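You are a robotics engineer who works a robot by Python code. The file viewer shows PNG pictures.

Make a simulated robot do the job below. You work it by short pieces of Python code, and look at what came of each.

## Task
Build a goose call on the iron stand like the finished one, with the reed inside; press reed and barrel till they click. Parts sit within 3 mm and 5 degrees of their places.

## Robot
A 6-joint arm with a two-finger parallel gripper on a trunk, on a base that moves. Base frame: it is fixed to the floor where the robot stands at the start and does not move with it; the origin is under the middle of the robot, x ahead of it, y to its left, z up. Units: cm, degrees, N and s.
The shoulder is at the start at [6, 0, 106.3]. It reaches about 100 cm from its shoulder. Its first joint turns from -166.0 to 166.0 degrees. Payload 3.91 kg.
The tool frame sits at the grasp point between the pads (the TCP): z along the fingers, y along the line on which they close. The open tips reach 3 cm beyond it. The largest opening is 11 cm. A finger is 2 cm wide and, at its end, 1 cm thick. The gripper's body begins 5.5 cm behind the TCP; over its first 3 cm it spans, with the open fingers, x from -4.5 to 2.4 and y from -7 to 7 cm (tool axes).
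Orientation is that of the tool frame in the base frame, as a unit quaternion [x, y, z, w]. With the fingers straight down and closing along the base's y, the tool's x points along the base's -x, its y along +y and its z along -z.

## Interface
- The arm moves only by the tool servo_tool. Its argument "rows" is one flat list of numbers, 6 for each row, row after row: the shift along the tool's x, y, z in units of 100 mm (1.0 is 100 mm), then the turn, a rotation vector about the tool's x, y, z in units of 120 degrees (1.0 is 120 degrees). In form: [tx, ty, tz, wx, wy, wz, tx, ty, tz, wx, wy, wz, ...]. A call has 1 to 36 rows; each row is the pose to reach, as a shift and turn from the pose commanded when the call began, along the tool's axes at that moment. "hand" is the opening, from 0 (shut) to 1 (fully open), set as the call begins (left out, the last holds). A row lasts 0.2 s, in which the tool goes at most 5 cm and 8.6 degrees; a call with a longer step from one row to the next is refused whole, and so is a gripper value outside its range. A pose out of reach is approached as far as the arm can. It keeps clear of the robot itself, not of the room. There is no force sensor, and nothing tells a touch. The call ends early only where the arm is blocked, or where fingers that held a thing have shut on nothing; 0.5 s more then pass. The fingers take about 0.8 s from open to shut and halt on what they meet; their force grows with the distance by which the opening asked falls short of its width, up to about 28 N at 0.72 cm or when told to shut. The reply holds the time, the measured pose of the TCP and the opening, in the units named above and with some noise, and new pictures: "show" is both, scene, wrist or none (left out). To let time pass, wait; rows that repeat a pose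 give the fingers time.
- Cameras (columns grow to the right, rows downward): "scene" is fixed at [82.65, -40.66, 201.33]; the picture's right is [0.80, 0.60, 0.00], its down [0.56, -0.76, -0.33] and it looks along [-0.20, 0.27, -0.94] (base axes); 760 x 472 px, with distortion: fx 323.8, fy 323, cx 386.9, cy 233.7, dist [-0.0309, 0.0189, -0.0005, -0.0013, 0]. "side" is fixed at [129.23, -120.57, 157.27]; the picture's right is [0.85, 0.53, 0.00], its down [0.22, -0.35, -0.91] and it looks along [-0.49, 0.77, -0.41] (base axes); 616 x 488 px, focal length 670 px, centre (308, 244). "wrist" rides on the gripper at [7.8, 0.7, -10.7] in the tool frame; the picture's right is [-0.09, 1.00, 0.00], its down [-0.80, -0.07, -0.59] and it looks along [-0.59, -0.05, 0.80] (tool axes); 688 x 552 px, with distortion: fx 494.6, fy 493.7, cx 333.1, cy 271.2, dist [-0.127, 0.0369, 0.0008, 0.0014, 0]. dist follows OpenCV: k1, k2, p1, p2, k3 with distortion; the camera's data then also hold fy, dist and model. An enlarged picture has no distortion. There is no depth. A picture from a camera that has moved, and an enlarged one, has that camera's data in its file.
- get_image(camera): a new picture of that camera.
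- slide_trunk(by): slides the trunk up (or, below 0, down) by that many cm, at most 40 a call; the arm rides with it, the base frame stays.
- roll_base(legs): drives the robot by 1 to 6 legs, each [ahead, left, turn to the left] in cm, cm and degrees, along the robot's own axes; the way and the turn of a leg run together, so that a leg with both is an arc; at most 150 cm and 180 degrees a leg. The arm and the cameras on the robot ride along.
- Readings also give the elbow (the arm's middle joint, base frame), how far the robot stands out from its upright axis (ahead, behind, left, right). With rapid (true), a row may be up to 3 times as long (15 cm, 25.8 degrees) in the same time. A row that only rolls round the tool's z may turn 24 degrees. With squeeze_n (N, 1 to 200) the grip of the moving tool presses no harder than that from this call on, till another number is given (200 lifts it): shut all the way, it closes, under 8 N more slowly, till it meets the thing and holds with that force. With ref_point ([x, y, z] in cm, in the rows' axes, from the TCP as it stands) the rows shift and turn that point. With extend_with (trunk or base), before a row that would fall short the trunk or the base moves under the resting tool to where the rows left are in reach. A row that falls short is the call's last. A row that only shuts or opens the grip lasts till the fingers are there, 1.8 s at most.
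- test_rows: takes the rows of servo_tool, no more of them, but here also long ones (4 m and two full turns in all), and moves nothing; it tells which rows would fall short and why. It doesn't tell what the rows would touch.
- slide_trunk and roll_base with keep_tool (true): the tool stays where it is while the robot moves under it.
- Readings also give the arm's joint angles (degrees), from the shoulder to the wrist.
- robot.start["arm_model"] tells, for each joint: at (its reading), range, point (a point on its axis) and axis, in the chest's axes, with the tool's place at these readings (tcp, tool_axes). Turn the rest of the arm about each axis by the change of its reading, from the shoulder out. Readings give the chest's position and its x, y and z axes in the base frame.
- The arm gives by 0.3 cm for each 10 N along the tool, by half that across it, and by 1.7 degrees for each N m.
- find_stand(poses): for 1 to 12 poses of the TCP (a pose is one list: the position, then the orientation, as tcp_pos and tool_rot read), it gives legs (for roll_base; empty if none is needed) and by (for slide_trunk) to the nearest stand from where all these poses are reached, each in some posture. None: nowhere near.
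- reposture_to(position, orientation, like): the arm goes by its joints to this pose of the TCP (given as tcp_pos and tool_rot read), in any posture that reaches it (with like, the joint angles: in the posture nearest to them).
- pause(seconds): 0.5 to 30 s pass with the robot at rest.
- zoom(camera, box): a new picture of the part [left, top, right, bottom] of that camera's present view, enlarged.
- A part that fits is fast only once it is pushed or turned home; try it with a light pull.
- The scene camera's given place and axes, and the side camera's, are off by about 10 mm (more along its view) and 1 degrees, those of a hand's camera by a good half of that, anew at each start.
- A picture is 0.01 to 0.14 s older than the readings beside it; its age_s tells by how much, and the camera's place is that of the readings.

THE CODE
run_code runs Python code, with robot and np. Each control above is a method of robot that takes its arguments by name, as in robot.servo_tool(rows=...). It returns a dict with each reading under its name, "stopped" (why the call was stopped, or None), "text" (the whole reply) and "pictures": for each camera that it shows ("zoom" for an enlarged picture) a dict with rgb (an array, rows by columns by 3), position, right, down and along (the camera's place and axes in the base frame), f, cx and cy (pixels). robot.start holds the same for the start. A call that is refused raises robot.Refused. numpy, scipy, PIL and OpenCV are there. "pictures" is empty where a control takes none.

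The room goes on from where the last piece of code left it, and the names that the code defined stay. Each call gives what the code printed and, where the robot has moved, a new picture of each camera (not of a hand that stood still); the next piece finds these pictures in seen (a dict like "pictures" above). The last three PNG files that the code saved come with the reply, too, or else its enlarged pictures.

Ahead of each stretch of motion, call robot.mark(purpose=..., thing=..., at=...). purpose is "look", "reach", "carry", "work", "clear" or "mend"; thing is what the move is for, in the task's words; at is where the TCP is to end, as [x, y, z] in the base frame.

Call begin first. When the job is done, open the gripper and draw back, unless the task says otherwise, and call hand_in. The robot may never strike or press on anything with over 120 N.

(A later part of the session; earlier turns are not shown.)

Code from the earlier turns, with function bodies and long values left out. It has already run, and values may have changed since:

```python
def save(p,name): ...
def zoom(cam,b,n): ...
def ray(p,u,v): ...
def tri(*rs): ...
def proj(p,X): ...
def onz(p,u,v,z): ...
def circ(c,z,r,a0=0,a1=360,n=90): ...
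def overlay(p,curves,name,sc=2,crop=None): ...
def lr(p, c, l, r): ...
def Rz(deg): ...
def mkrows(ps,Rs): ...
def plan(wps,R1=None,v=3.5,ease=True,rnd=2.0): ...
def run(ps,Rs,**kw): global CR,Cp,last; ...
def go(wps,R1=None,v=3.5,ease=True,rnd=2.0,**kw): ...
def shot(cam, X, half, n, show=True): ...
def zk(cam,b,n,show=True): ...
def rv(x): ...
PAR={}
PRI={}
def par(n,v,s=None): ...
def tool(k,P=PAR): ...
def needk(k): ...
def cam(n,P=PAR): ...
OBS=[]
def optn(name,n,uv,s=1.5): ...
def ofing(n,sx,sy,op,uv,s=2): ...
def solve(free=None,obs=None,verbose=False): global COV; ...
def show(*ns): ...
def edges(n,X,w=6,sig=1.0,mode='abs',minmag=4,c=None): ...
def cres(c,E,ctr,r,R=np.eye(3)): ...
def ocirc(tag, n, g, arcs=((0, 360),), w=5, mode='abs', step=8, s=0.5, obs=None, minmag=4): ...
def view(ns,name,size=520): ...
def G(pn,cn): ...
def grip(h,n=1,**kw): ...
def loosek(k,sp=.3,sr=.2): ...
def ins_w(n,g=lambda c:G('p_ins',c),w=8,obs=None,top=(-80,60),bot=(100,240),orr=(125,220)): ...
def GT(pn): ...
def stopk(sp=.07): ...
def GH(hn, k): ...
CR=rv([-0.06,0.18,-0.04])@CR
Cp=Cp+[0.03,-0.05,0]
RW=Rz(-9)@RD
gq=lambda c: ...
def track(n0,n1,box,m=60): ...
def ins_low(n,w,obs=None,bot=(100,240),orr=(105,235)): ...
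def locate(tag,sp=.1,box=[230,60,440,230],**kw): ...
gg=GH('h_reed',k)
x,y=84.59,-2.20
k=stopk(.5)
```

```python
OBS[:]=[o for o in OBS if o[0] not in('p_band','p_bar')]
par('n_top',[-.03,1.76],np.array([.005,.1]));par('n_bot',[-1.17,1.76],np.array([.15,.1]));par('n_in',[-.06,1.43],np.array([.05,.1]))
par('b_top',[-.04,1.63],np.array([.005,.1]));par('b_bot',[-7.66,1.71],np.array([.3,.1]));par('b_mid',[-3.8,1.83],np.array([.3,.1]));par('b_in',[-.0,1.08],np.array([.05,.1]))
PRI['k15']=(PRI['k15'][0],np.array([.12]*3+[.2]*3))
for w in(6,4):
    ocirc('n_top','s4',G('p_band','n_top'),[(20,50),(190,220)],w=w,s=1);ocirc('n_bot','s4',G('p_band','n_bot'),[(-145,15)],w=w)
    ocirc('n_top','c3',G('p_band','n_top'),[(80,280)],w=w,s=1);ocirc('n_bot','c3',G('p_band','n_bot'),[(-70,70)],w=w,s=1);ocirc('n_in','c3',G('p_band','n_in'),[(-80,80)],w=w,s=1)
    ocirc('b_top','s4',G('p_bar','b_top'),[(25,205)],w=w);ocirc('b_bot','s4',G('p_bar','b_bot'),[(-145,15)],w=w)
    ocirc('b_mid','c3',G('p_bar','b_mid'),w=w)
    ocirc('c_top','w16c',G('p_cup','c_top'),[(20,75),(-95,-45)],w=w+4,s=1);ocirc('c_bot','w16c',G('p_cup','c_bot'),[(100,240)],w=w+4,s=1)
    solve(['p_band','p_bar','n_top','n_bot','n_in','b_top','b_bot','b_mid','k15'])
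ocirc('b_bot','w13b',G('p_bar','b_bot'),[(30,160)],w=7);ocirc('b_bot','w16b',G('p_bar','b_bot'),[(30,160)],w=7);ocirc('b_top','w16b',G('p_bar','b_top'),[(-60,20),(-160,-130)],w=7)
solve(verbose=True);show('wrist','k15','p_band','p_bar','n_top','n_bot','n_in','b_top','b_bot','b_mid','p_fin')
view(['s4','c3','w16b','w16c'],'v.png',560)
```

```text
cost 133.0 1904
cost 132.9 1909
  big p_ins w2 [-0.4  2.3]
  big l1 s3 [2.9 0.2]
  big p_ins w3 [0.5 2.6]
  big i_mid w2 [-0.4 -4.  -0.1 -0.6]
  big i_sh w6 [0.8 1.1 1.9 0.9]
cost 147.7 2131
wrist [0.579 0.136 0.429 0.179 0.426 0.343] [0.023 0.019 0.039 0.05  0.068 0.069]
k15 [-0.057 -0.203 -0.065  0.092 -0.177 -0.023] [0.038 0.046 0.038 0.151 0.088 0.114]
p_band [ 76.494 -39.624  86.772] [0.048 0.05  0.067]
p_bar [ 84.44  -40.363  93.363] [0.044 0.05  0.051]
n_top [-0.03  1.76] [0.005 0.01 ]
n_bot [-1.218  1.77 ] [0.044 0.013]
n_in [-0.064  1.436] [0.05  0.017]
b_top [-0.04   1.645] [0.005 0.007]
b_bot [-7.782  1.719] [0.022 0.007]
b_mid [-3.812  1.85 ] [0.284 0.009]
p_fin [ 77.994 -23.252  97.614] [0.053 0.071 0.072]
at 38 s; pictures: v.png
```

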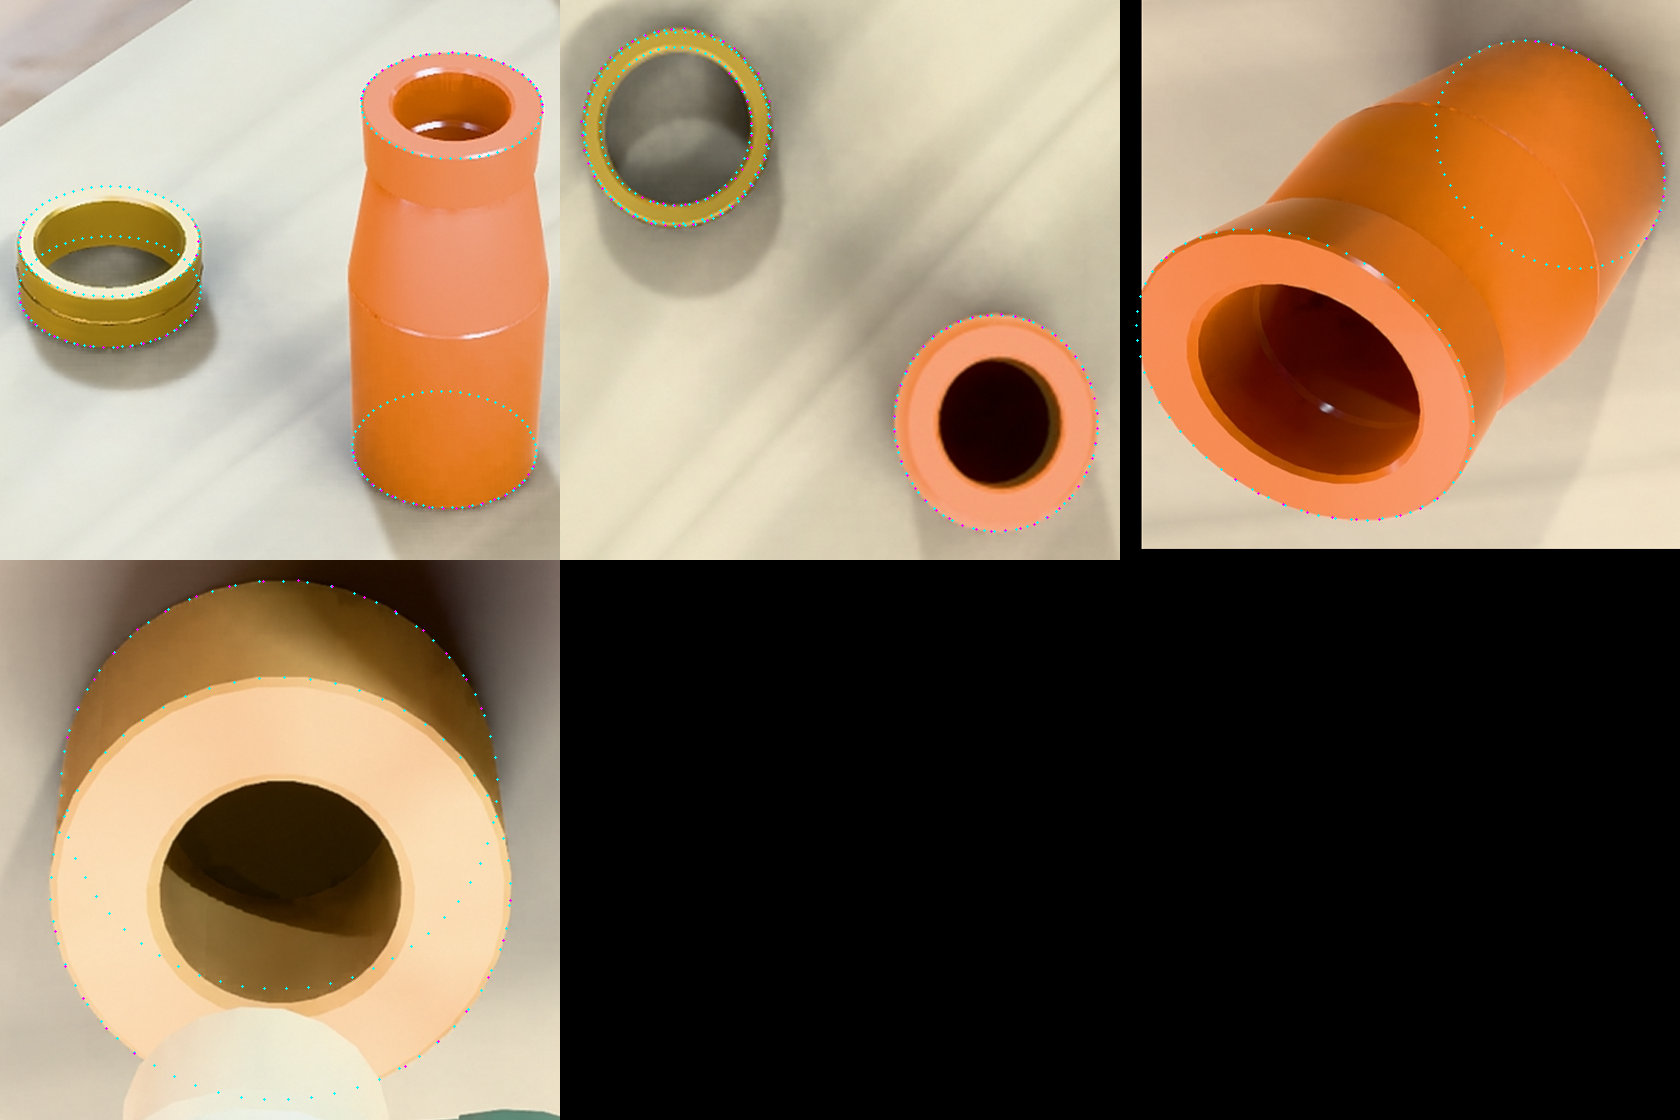

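```python
robot.mark(purpose="work",thing="reed with the insert, back down on the stand",at=[84.6,-2.2,96.7])
run([np.array([84.57,-2.2,z]) for z in(96.9,96.65)],[RW]*2)
Cp=Cp+[0,-0.13,0]
robot.mark(purpose="clear",thing="reed",at=[84.57,-2.33,102])
grip(0.48)
go([Cp+[0,0,4.6]],v=3.2)
k=stopk();zk('wrist',[220,50,450,260],'w22',False);shot('side',[84.5,-2.3,92],42,'sd22');k22=k
gb=np.array([76.47,-39.62,89.1])
robot.mark(purpose="reach",thing="brass band",at=[76.49,-39.62,88.8])
go([[84,-5,102.8],[77.8,-33,102.8],gb+[0,0,8],gb],v=4.4,rnd=3)
k23=stopk(.12);zk('wrist',[215,130,445,314],'w23');shot('side',gb-[0,0,2],40,'sd23');
```

```text
t 39.1 cmd [84.57 -2.2  96.65] read [84.58, -2.28, 97.11] d [ 0.01 -0.08  0.46] drot [-0.02 -0.23  0.05] open 1.13 stopped None q [-14.2, 43.4, 0.0, 78.3, -0.1, 57.9, 23.0] chest [24.53, -9.07, 106.16]
t 40.3 cmd [84.57 -2.33 96.65] read [84.54, -2.5, 96.93] d [-0.03 -0.17  0.28] drot [-0.13 -0.22  0.05] open 5.3 stopped None q [-14.3, 43.6, 0.0, 78.7, -0.3, 57.4, 23.2] chest [24.57, -9.05, 106.14]
t 41.2 cmd [ 84.57  -2.33 101.25] read [84.58, -2.56, 101.5] d [ 0.01 -0.23  0.25] drot [-0.13 -0.22  0.05] open 5.3 stopped None q [-14.2, 39.8, 0.0, 76.4, -0.2, 63.4, 23.0] chest [24.56, -9.06, 106.14]
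k 23 by readings [-0.1  -0.13 -0.08]
t 45.1 cmd [ 76.47 -39.62  89.1 ] read [76.75, -39.44, 89.51] d [0.28 0.18 0.41] drot [-0.11  0.12  0.05] open 5.3 stopped None q [26.1, 51.1, 0.0, 79.0, -0.2, 49.8, -17.3] chest [24.62, -9.05, 106.26]
k 24 by readings [0.19 0.29 0.18]
at 45 s; pictures: scene, wrist, side, sd22.png, w23.png, sd23.png
```

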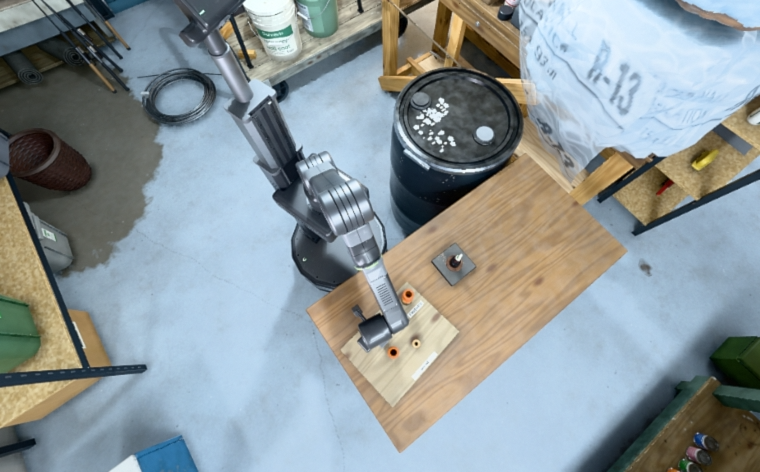

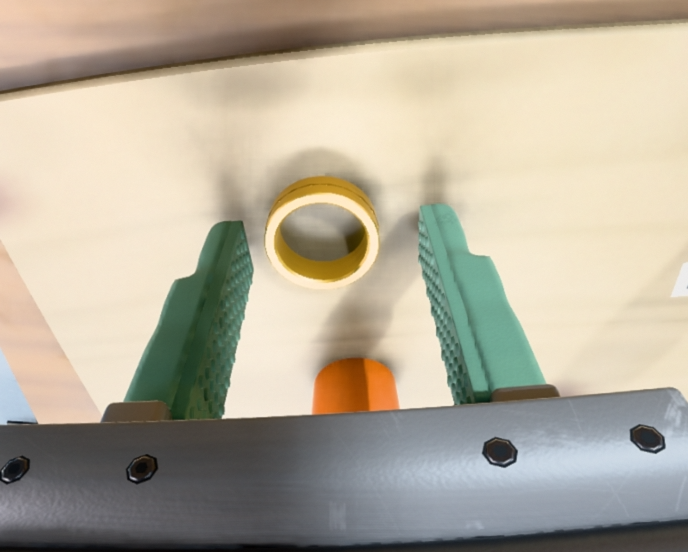

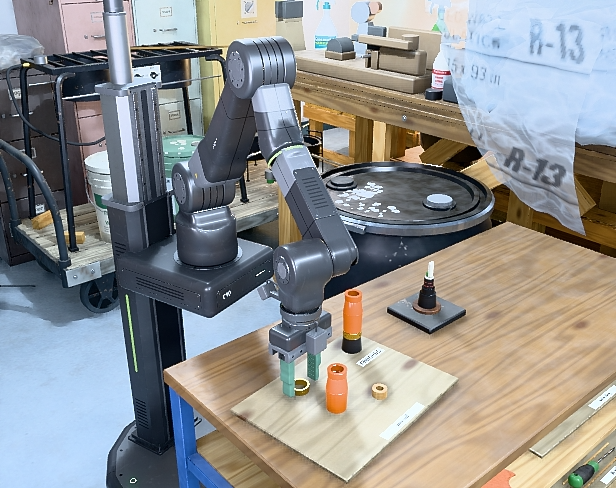

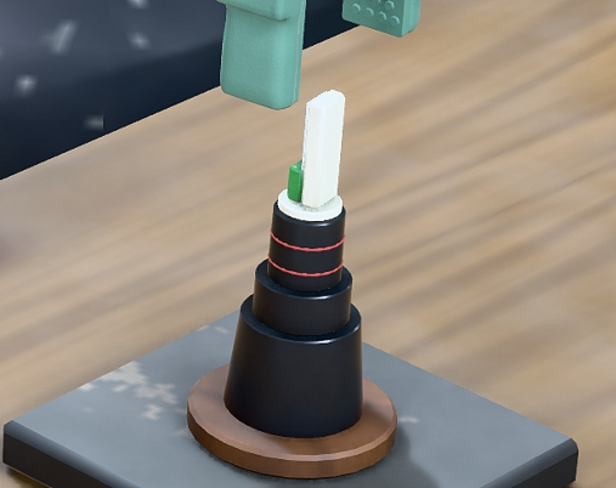

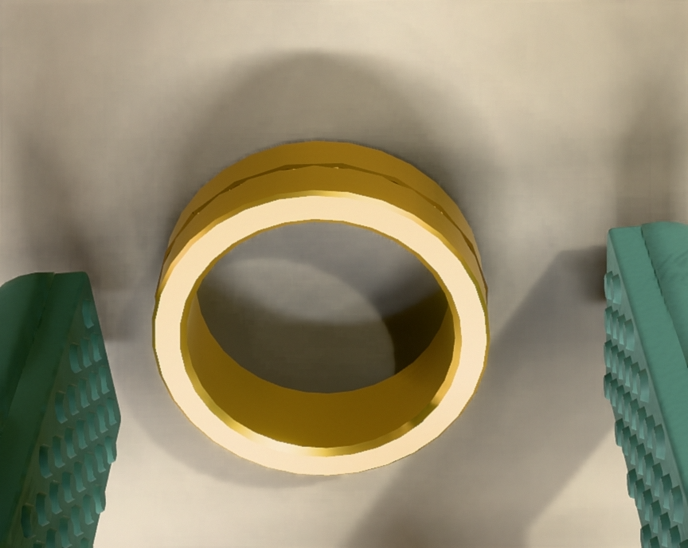

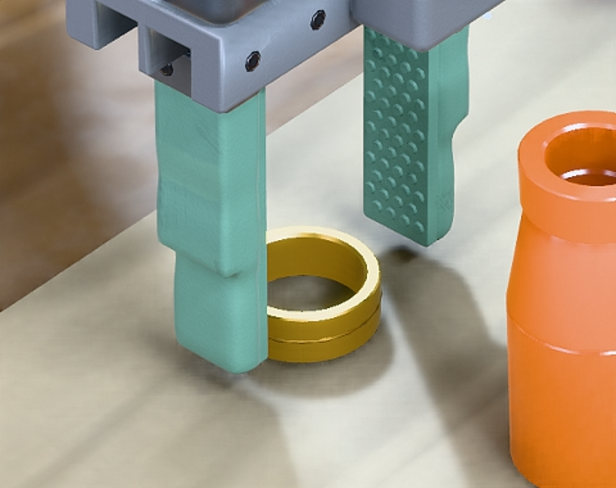

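```python
K='k%d'%k23
ofing('sd23',-1,1,5.3,(427,247),1.5);ofing('sd23',1,1,5.3,(363,216),1.5);ofing('sd23',-1,-1,5.3,(268,358),3)
optn('p_band','w23',(320,327),5);solve([K])
for w in(9,4):
    ocirc('n_top','w23',G('p_band','n_top'),[(-95,75)],w=w,s=1);ocirc('n_bot','w23',G('p_band','n_bot'),[(115,225)],w=w,s=.7)
    solve([K])
OBS[:]=[o for o in OBS if o[0]!='p_band']
solve();show('wrist',K,'p_band','n_top','n_bot')
p_,R_=tool(k23);print('band top in tool',R_.T@(PAR['p_band']-p_))
view(['w23'],'v.png',480)
```

```text
cost 138.4 1948
cost 159.1 1970
cost 143.5 1981
cost 150.6 2182
wrist [0.581 0.138 0.423 0.179 0.431 0.352] [0.023 0.019 0.038 0.05  0.068 0.068]
k24 [ 0.2    0.289  0.143 -0.006 -0.011  0.011] [0.045 0.047 0.045 0.118 0.119 0.118]
p_band [ 76.477 -39.635  86.735] [0.044 0.047 0.056]
n_top [-0.03   1.755] [0.005 0.009]
n_bot [-1.186  1.775] [0.028 0.01 ]
band top in tool [ 0.1436 -0.3303  2.5082]
at 45 s; pictures: v.png
```

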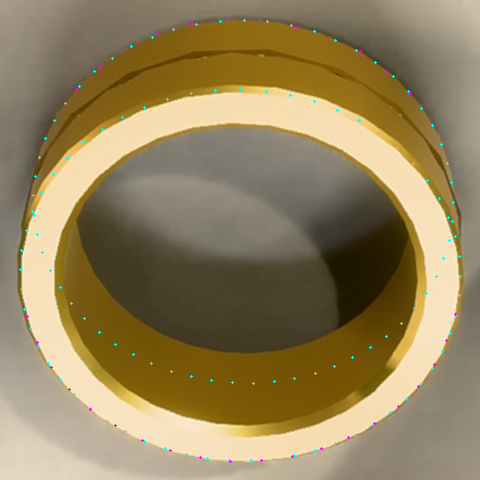

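```python
run([Cp+CR@[0.13,-0.3,0.52]],[RW])
k=stopk(.1);K='k%d'%k;zk('wrist',[215,130,445,314],'w24',False)
d,mx=track('w23','w24',[150,130,495,480]);print(d,mx)
u=proj(cam('w23'),PAR['p_band'])[0]+d
L=[('c','w24',lambda P,c:(proj(c,P['p_band'])[0]-u)/4)];solve([K],obs=L)
for w in(8,4):
    ocirc('n_top','w24',G('p_band','n_top'),[(-95,75)],w=w,s=1,obs=L);ocirc('n_bot','w24',G('p_band','n_bot'),[(115,225)],w=w,s=.7,obs=L);solve([K],obs=L)
p_,R_=tool(k);c=R_.T@(PAR['p_band']-p_);print('band top in tool',c)
if abs(c[0])<0.25 and abs(c[1])<0.25 and 1.82<c[2]<2.2:
    grip(0);k25=stopk(.1);zk('wrist',[215,130,445,314],'w25');shot('side',gb-[0,0,2],40,'sd25')
```

```text
t 45.7 cmd [ 76.29 -39.9   88.58] read [76.42, -39.83, 88.95] d [0.13 0.07 0.37] drot [0.02 0.23 0.05] open 5.3 stopped None q [26.6, 51.7, 0.0, 79.0, -0.2, 49.3, -17.7] chest [24.63, -9.06, 106.26]
k 25 by readings [0.09 0.18 0.11]
[42 42] 0.9447267651557922
cost 0.3 8
cost 13.1 42
cost 1.7 42
band top in tool [-0.0306  0.0741  1.9097]
t 47.0 cmd [ 76.29 -39.9   88.58] read [76.38, -39.82, 88.98] d [0.09 0.08 0.4 ] drot [-0.35 -0.09 -0.06] open 3.37 stopped None q [26.5, 51.6, 0.0, 79.3, -0.4, 48.9, -17.6] chest [24.63, -9.06, 106.26]
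k 26 by readings [0.11 0.23 0.09]
at 47 s; pictures: scene, wrist, side, w25.png, sd25.png
```

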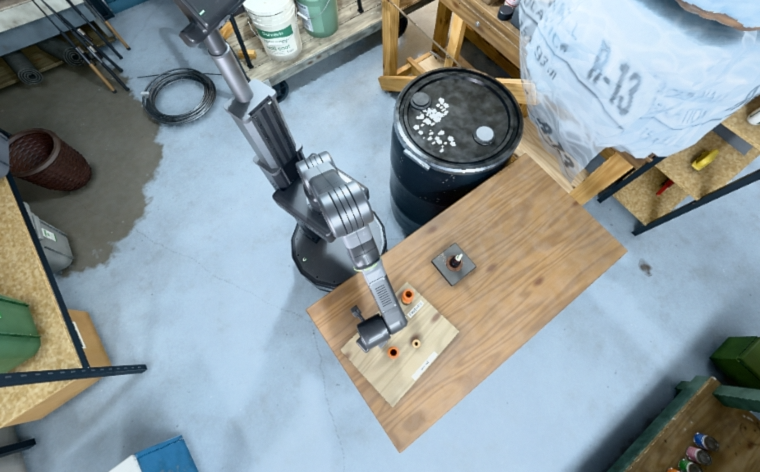

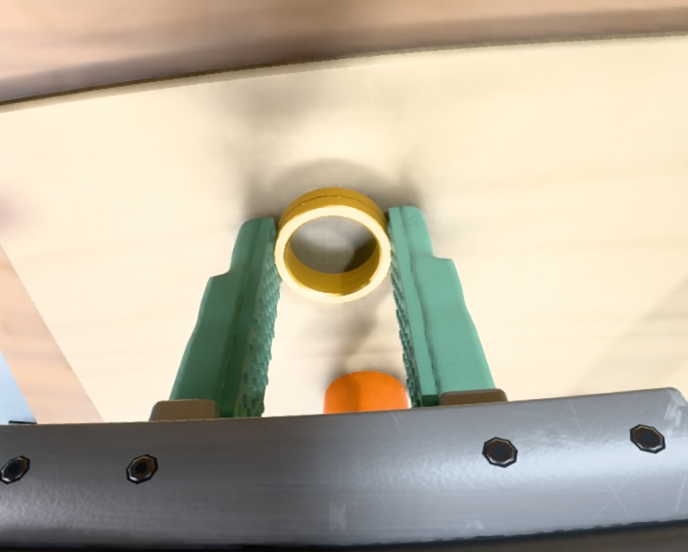

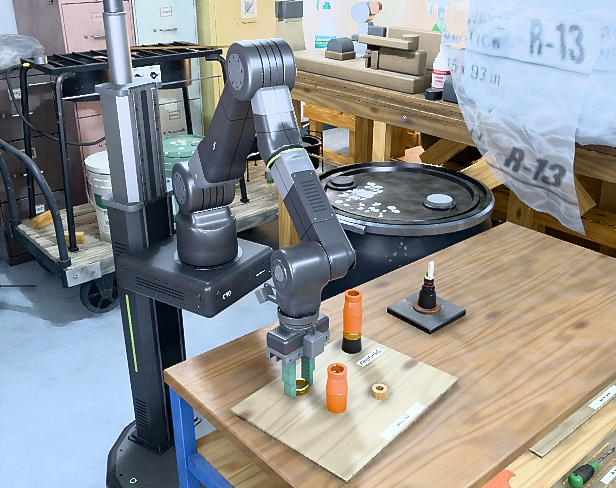

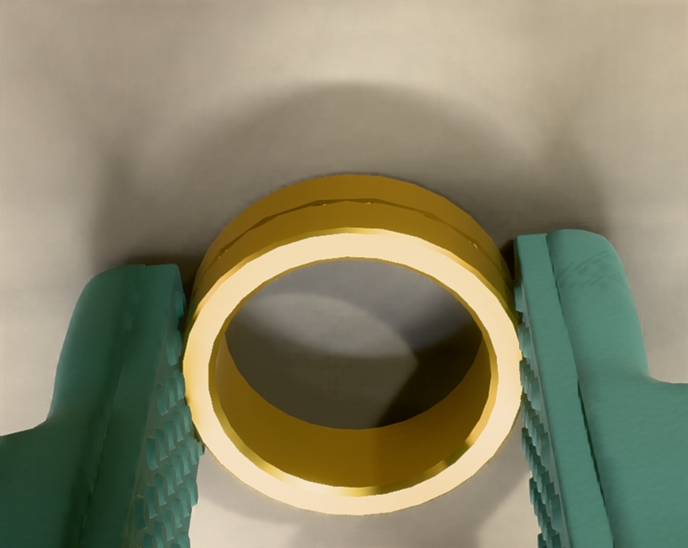

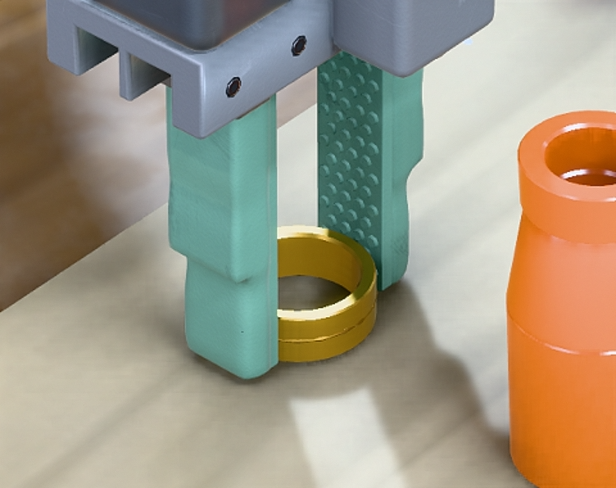

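```python
shot('side',[84.5,-2.3,91],42,'sd26',False);shot('scene',[84.5,-2.3,90],30,'sc26',False)
par('q2',PAR['q_ins']);gq=lambda c:G('q2',c)
for w in(5,4):
    ins_low('sd26',w,bot=(-145,10),orr=(-135,0));ocirc('i_bot','sc26',gq('i_bot'),[(190,350)],w=w);solve(['q2'])
show('q2','q_ins','p_pin')
robot.mark(purpose="carry",thing="brass band onto the insert",at=[84.5,-2.28,93.15])
run([Cp+[0,0,d] for d in(0.5,1.6,3.0)],[RW]*3)
zk('wrist',[215,130,445,314],'w26',False);d,mx=track('w25','w26',[200,400,510,520]);print(d,mx)
if abs(d).max()<=3:
    go([[76.4,-39,102.4],[84.5,-2.25,102.4],[84.5,-2.25,100.8]],v=3.4,rnd=4)
    k27=locate('27',box=[230,40,440,210],orr=(125,215));zk('wrist',[215,130,445,314],'w27c');shot('side',[84.5,-2.3,96],42,'sd27');print(track('w25','w27c',[200,400,510,520]))
```

```text
cost 137.3 2044
cost 137.3 2044
q2 [84.504 -2.251 93.469] [0.008 0.012 0.009]
q_ins [84.48  -2.268 93.466] [0.]
p_pin [84.51  -2.284 90.045] [0.]
t 48.1 cmd [ 76.29 -39.9   91.58] read [76.27, -39.83, 92.11] d [-0.02  0.07  0.53] drot [-0.34  0.03 -0.06] open 3.37 stopped None q [26.6, 48.6, 0.0, 78.9, -0.4, 52.3, -17.7] chest [24.63, -9.06, 106.26]
[0 0] 0.8980563879013062
t 53.1 cmd [ 84.5   -2.25 100.8 ] read [84.24, -2.35, 101.05] d [-0.26 -0.1   0.25] drot [ 0.23 -0.02 -0.06] open 3.37 stopped None q [-14.2, 40.0, 0.0, 76.8, 0.1, 63.0, 22.9] chest [24.54, -9.03, 106.27]
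k 28 by readings [-0.2  -0.09 -0.09]
cost 1.2 45
cost 1.3 45
cost 1.0 45
k28 [-0.115 -0.093 -0.043  0.099 -0.02  -0.   ] [0.032 0.015 0.058 0.07  0.087 0.12 ]
(array([0, 1]), 0.7853304743766785)
at 53 s; pictures: scene, wrist, side, w27c.png, sd27.png
```

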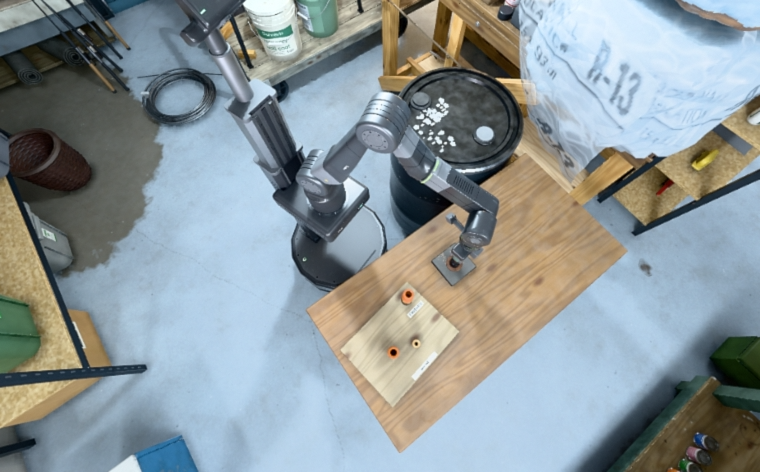

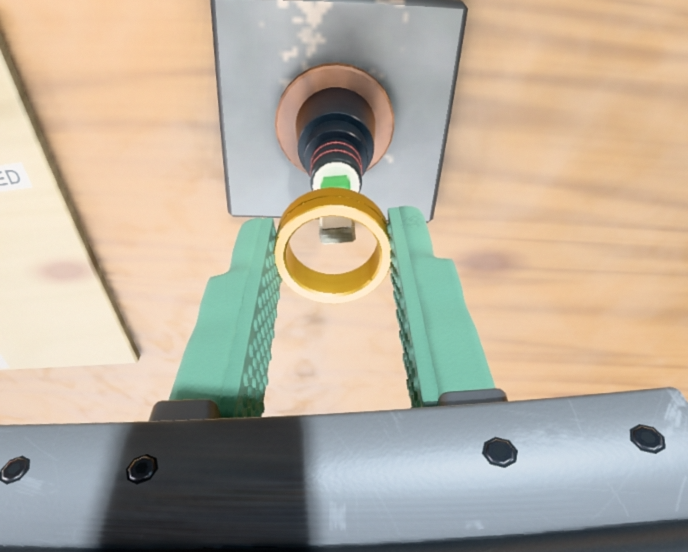

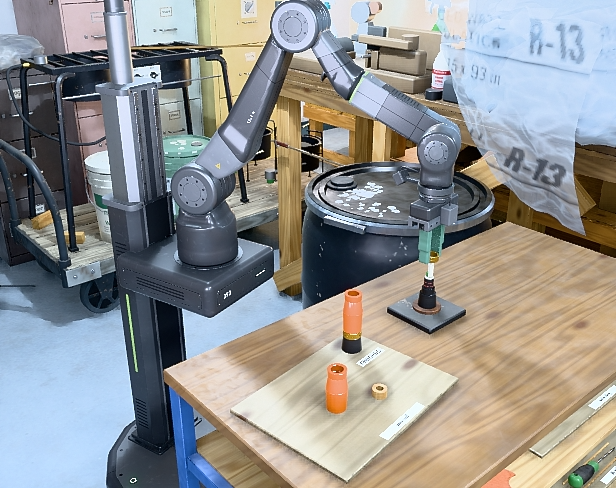

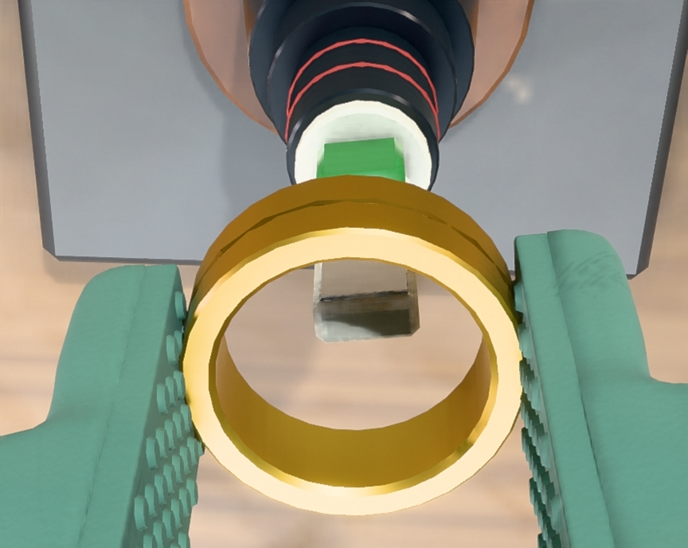

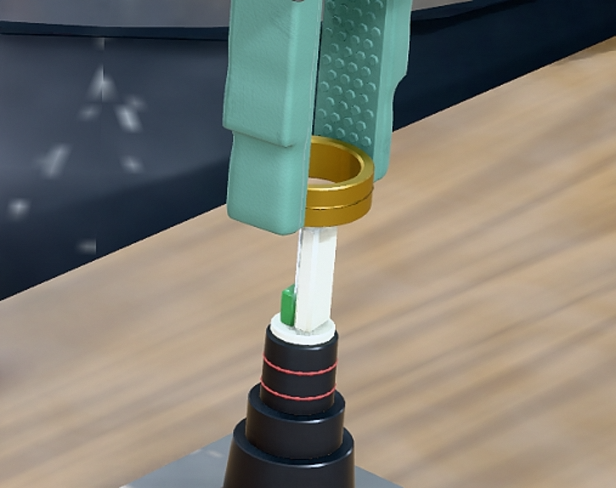

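```python
K='k%d'%k27
ins_low('w27',4,orr=(125,215))
par('h_band',[0.02,0,1.92,0,0],np.array([.1,.03,.1,.4,.5]));gg=GH('h_band',k27)
for w in(8,4):
    ocirc('n_top','w27c',gg('n_top'),[(-70,55)],w=w,s=1);ocirc('n_bot','w27c',gg('n_bot'),[(115,225)],w=w,s=.7)
    ocirc('n_bot','sd27',gg('n_bot'),[(-55,15)],w=4,s=.7)
    solve(['h_band',K])
show('h_band',K);e=gg('n_bot')(PAR)[0]-gq('i_mid')(PAR)[0];print('band foot - step top',e)
if np.hypot(*e[:2])<0.35:
    x,y=Cp[:2]-0.6*e[:2];z=Cp[2]-e[2]+0.4
    go([[x,y,Cp[2]-0.6],[x,y,z]],v=1.4,rnd=.2)
    k28=stopk(.1);K='k%d'%k28;zk('wrist',[215,130,445,314],'w28c');zk('wrist',[215,60,445,244],'w28',False);shot('side',[84.5,-2.3,92],42,'sd28')
    gg=GH('h_band',k28);L=[]
    for w in(8,4):
        ocirc('i_bot','w28',gq('i_bot'),[(100,240)],w=w,obs=L);ocirc('n_bot','sd28',gg('n_bot'),[(-55,15)],w=w*.7,s=.7,obs=L);solve([K],obs=L)
    show(K);print('band foot - step top',gg('n_bot')(PAR)[0]-gq('i_mid')(PAR)[0])
    view(['w27c','w28','sd28'],'v.png',450)
```

```text
cost 139.5 2130
cost 139.5 2130
h_band [ 0.014 -0.     1.918 -0.008  0.028] [0.013 0.007 0.025 0.369 0.427]
k28 [-0.137 -0.09  -0.001  0.101 -0.068 -0.   ] [0.015 0.013 0.024 0.067 0.058 0.12 ]
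band foot - step top [-0.1513 -0.0814  6.3932]
t 54.7 cmd [84.59 -2.2  94.81] read [84.45, -2.29, 95.15] d [-0.14 -0.09  0.34] drot [ 0.11 -0.12 -0.06] open 3.37 stopped None q [-14.3, 45.2, 0.0, 79.0, 0.1, 55.6, 23.0] chest [24.55, -9.02, 106.27]
k 29 by readings [-0.1   0.01  0.01]
cost 0.9 31
cost 2.9 31
k29 [ 0.004  0.033  0.014  0.024 -0.038  0.   ] [0.013 0.015 0.014 0.115 0.113 0.12 ]
band foot - step top [0.0784 0.0869 0.415 ]
at 55 s; pictures: scene, wrist, side, w28c.png, sd28.png, v.png
```

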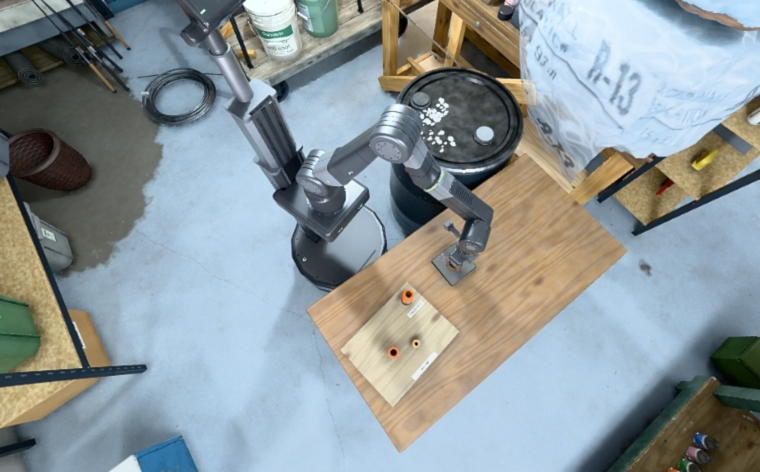

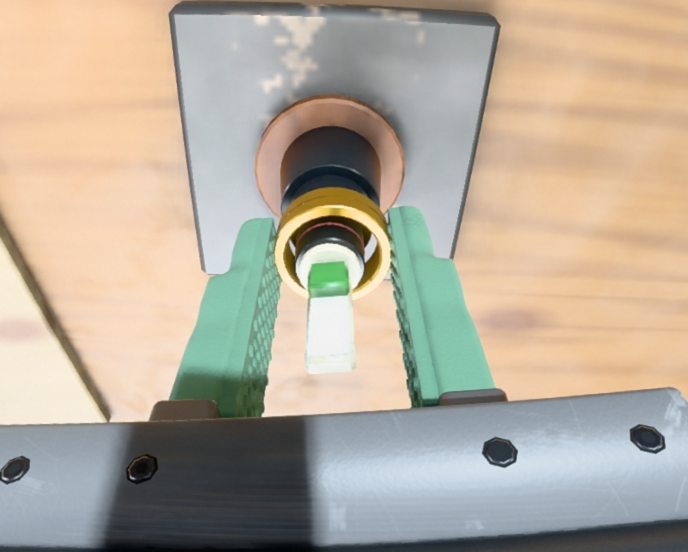

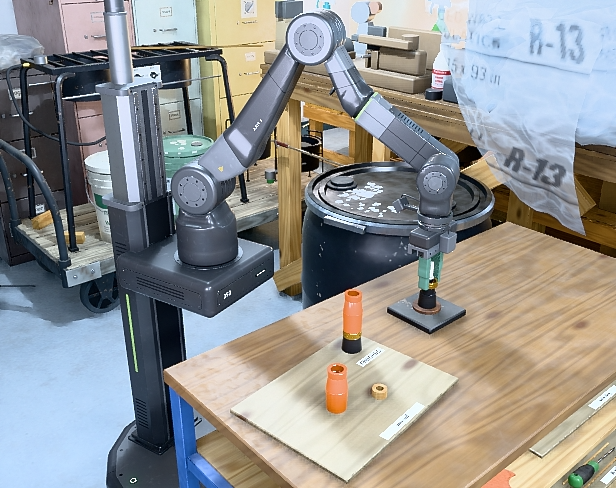

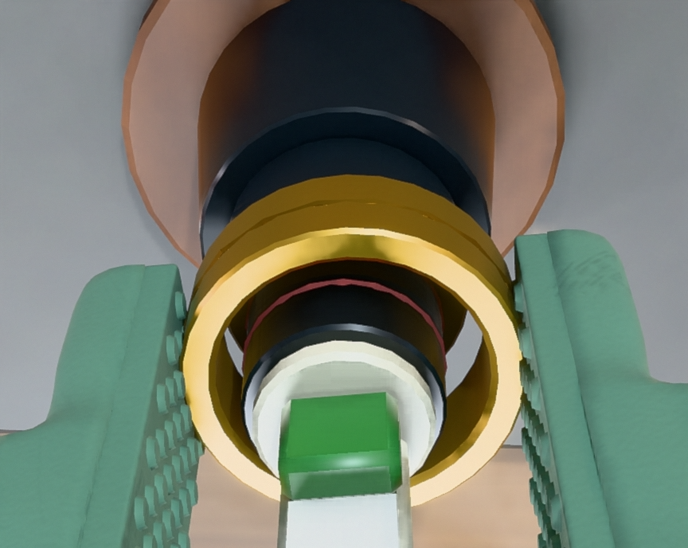

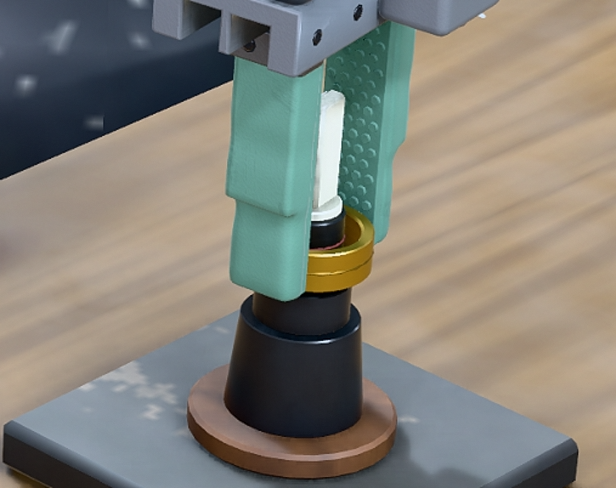

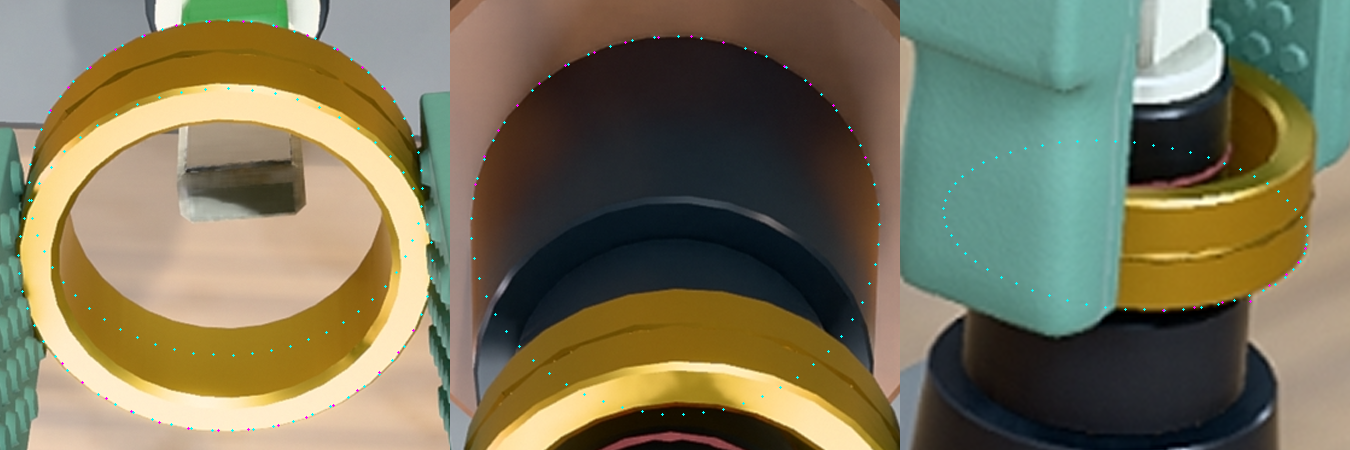

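```python
x,y=84.53,-2.28
run([np.array([x,y,z]) for z in(94.7,94.45,94.15,93.8,93.4,93.05)],[RW]*6)
k29=stopk(.1);K='k%d'%k29;zk('wrist',[215,130,445,314],'w29c');zk('wrist',[215,60,445,244],'w29',False);shot('side',[84.5,-2.3,92],42,'sd29')
gg=GH('h_band',k29);L=[]
for w in(8,4):
    ocirc('i_bot','w29',gq('i_bot'),[(100,240)],w=w,obs=L);ocirc('n_bot','sd29',gg('n_bot'),[(-55,15)],w=w*.7,s=.7,obs=L);solve([K],obs=L)
show(K);print('band foot - shoulder',gg('n_bot')(PAR)[0]-gq('i_sh')(PAR)[0],track('w28c','w29c',[250,180,450,255]))
```

```text
t 56.1 cmd [84.53 -2.28 93.05] read [84.57, -2.36, 93.51] d [ 0.04 -0.08  0.46] drot [ 0.11 -0.01 -0.06] open 3.37 stopped None q [-14.3, 46.7, 0.0, 79.5, 0.0, 53.7, 23.0] chest [24.53, -9.03, 106.28]
k 30 by readings [0.07 0.   0.12]
cost 2.6 31
cost 2.5 31
k30 [ 0.043  0.074  0.14   0.028 -0.022  0.   ] [0.011 0.012 0.013 0.117 0.117 0.12 ]
band foot - shoulder [0.0563 0.0491 0.0423] (array([ -3, -53]), 0.818509578704834)
at 56 s; pictures: scene, wrist, side, w29c.png, sd29.png
```

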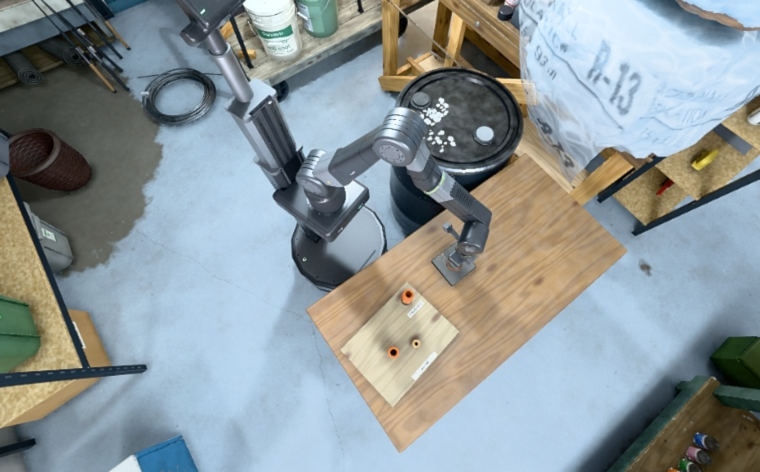

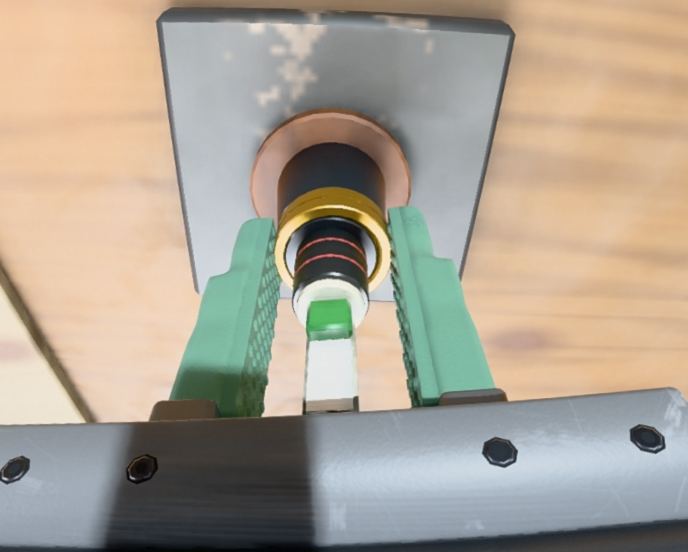

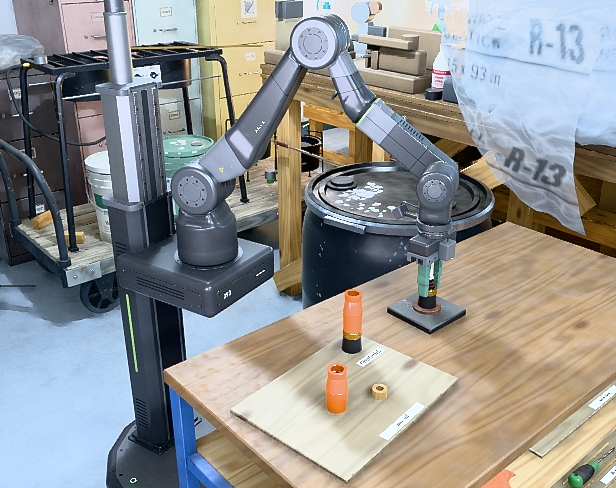

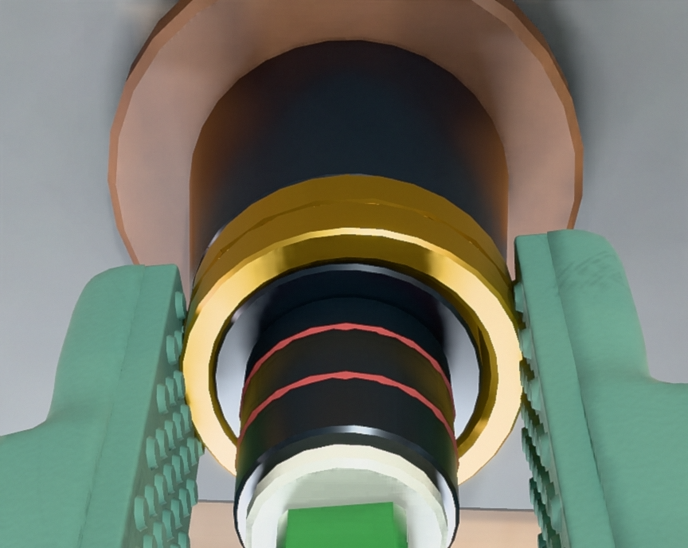

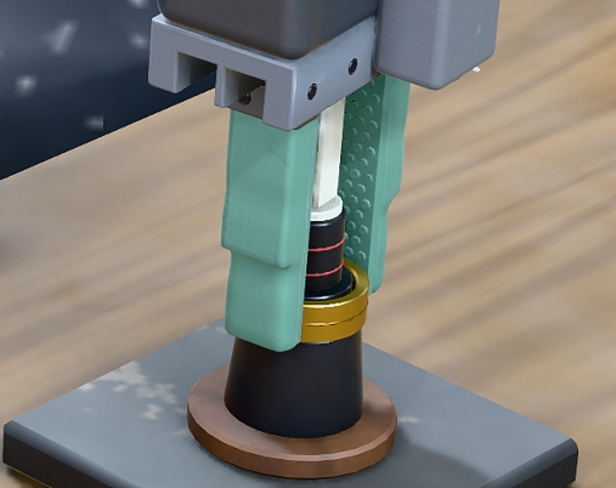

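```python
robot.mark(purpose="clear",thing="brass band",at=[84.53,-2.28,101.3])
grip(0.5)
ga=np.array([84.30,-40.52,90.4])
go([Cp+[0,0,7.6]],v=3.6)
robot.mark(purpose="reach",thing="orange barrel",at=[84.44,-40.36,90.5])
go([[84.5,-5,101.6],ga+[0,0,9.5],ga],v=4.2,rnd=2.5)
k30=stopk(.12);zk('wrist',[170,130,500,430],'w30');shot('side',ga-[0,0,1],42,'sd30')
shot('side',[84.5,-2.3,92],42,'sd30s');shot('scene',[84.5,-2.3,90],30,'sc30s',False);
```

```text
t 56.9 cmd [84.53 -2.28 93.05] read [84.51, -2.21, 93.34] d [-0.02  0.07  0.29] drot [ 0.11 -0.01 -0.06] open 5.48 stopped None q [-14.4, 46.9, 0.0, 79.6, 0.0, 53.5, 23.2] chest [24.55, -9.02, 106.27]
t 58.0 cmd [ 84.53  -2.28 100.65] read [84.59, -2.31, 100.59] d [ 0.06 -0.03 -0.06] drot [ 0.11 -0.01 -0.06] open 5.48 stopped None q [-14.4, 40.7, 0.0, 76.4, 0.0, 62.9, 23.2] chest [24.54, -9.02, 106.27]
t 62.2 cmd [ 84.3  -40.52  90.4 ] read [84.38, -40.55, 90.52] d [ 0.08 -0.03  0.12] drot [ 0.11 -0.01 -0.06] open 5.48 stopped None q [24.0, 57.0, 0.0, 63.5, 0.0, 59.4, -15.2] chest [24.62, -9.24, 106.28]
k 33 by readings [ 0.02  0.11 -0.16]
at 62 s; pictures: scene, wrist, side, w30.png, sd30.png, sd30s.png
```

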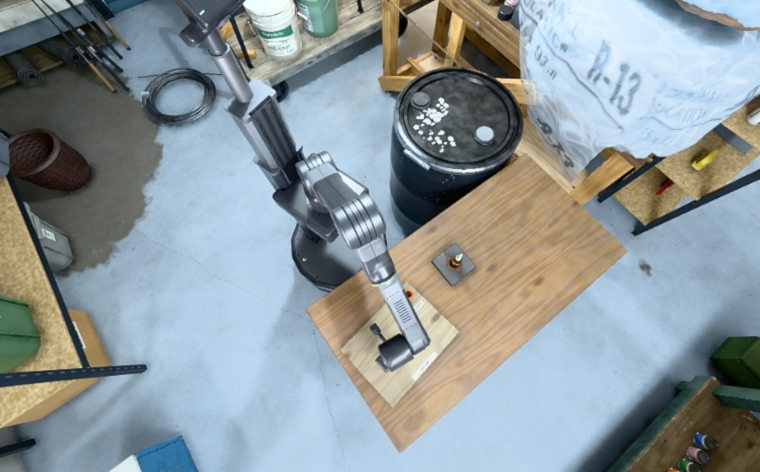

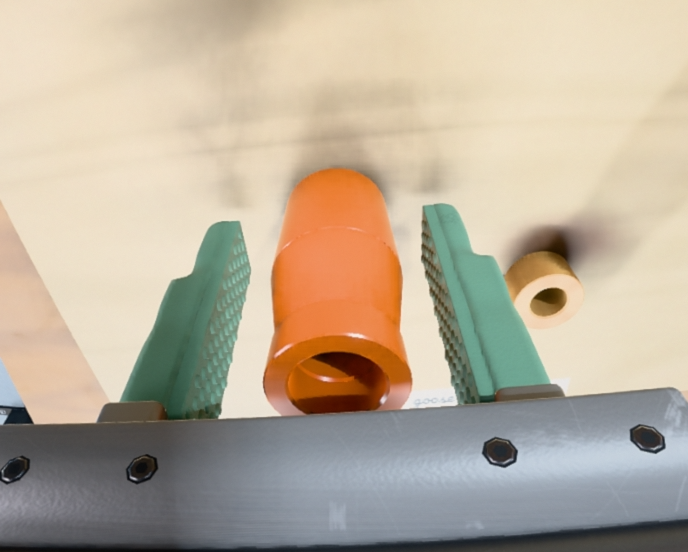

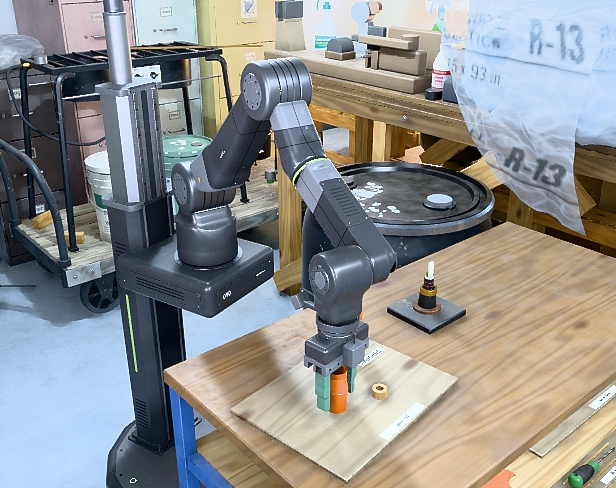

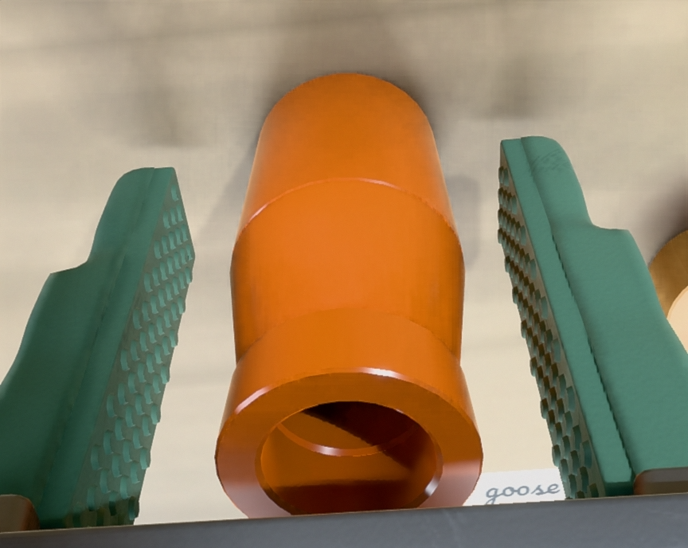

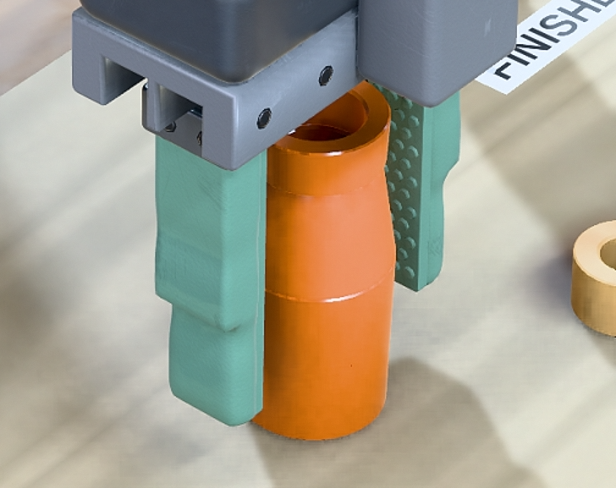

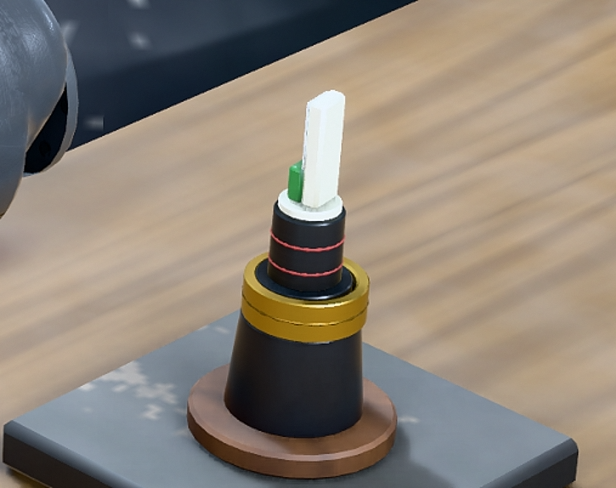

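```python
K='k%d'%k30
ofing('sd30',-1,1,5.48,(417,292),1.5);solve([K])
def bar_w(n,g,w,obs=None):
    ocirc('b_bot',n,g('b_bot'),[(110,232)],w=w,obs=obs);ocirc('b_top',n,g('b_top'),[(40,95),(-115,-60)],w=w,obs=obs)
for w in(12,5,4):
    bar_w('w30',lambda c:G('p_bar',c),w);solve([K])
solve();show('wrist',K,'p_bar','b_top','b_bot')
p_,R_=tool(k30);c=R_.T@(PAR['p_bar']-p_);print('barrel top in tool',c)
if np.hypot(*c[:2])<0.25:
    if np.hypot(*c[:2])>0.12: run([Cp+CR@[c[0]*.7,c[1]*.7,0]]*4,[RW]*4,hand=0)
    else: grip(0)
    k31=stopk(.1);zk('wrist',[170,130,500,430],'w31');shot('side',ga-[0,0,1],42,'sd31')
view(['w30'],'v.png',450)
```

```text
cost 138.8 2127
cost 154.6 2152
cost 141.5 2153
cost 142.0 2153
cost 156.5 2397
wrist [0.579 0.131 0.424 0.153 0.433 0.349] [0.021 0.018 0.036 0.045 0.063 0.066]
k33 [ 0.066  0.047 -0.1    0.065  0.001  0.005] [0.04  0.043 0.036 0.073 0.105 0.119]
p_bar [ 84.427 -40.374  93.35 ] [0.039 0.043 0.046]
b_top [-0.04   1.649] [0.005 0.005]
b_bot [-7.782  1.72 ] [0.02  0.007]
barrel top in tool [-0.0435  0.1103 -3.0496]
t 63.4 cmd [ 84.3  -40.52  90.4 ] read [84.29, -40.57, 90.61] d [-0.01 -0.05  0.21] drot [-0.01 -0.11 -0.06] open 3.55 stopped None q [23.8, 56.9, 0.0, 63.7, -0.1, 59.1, -15.0] chest [24.61, -9.23, 106.28]
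k 34 by readings [ 0.01  0.15 -0.08]
at 63 s; pictures: scene, wrist, side, w31.png, sd31.png, v.png
```

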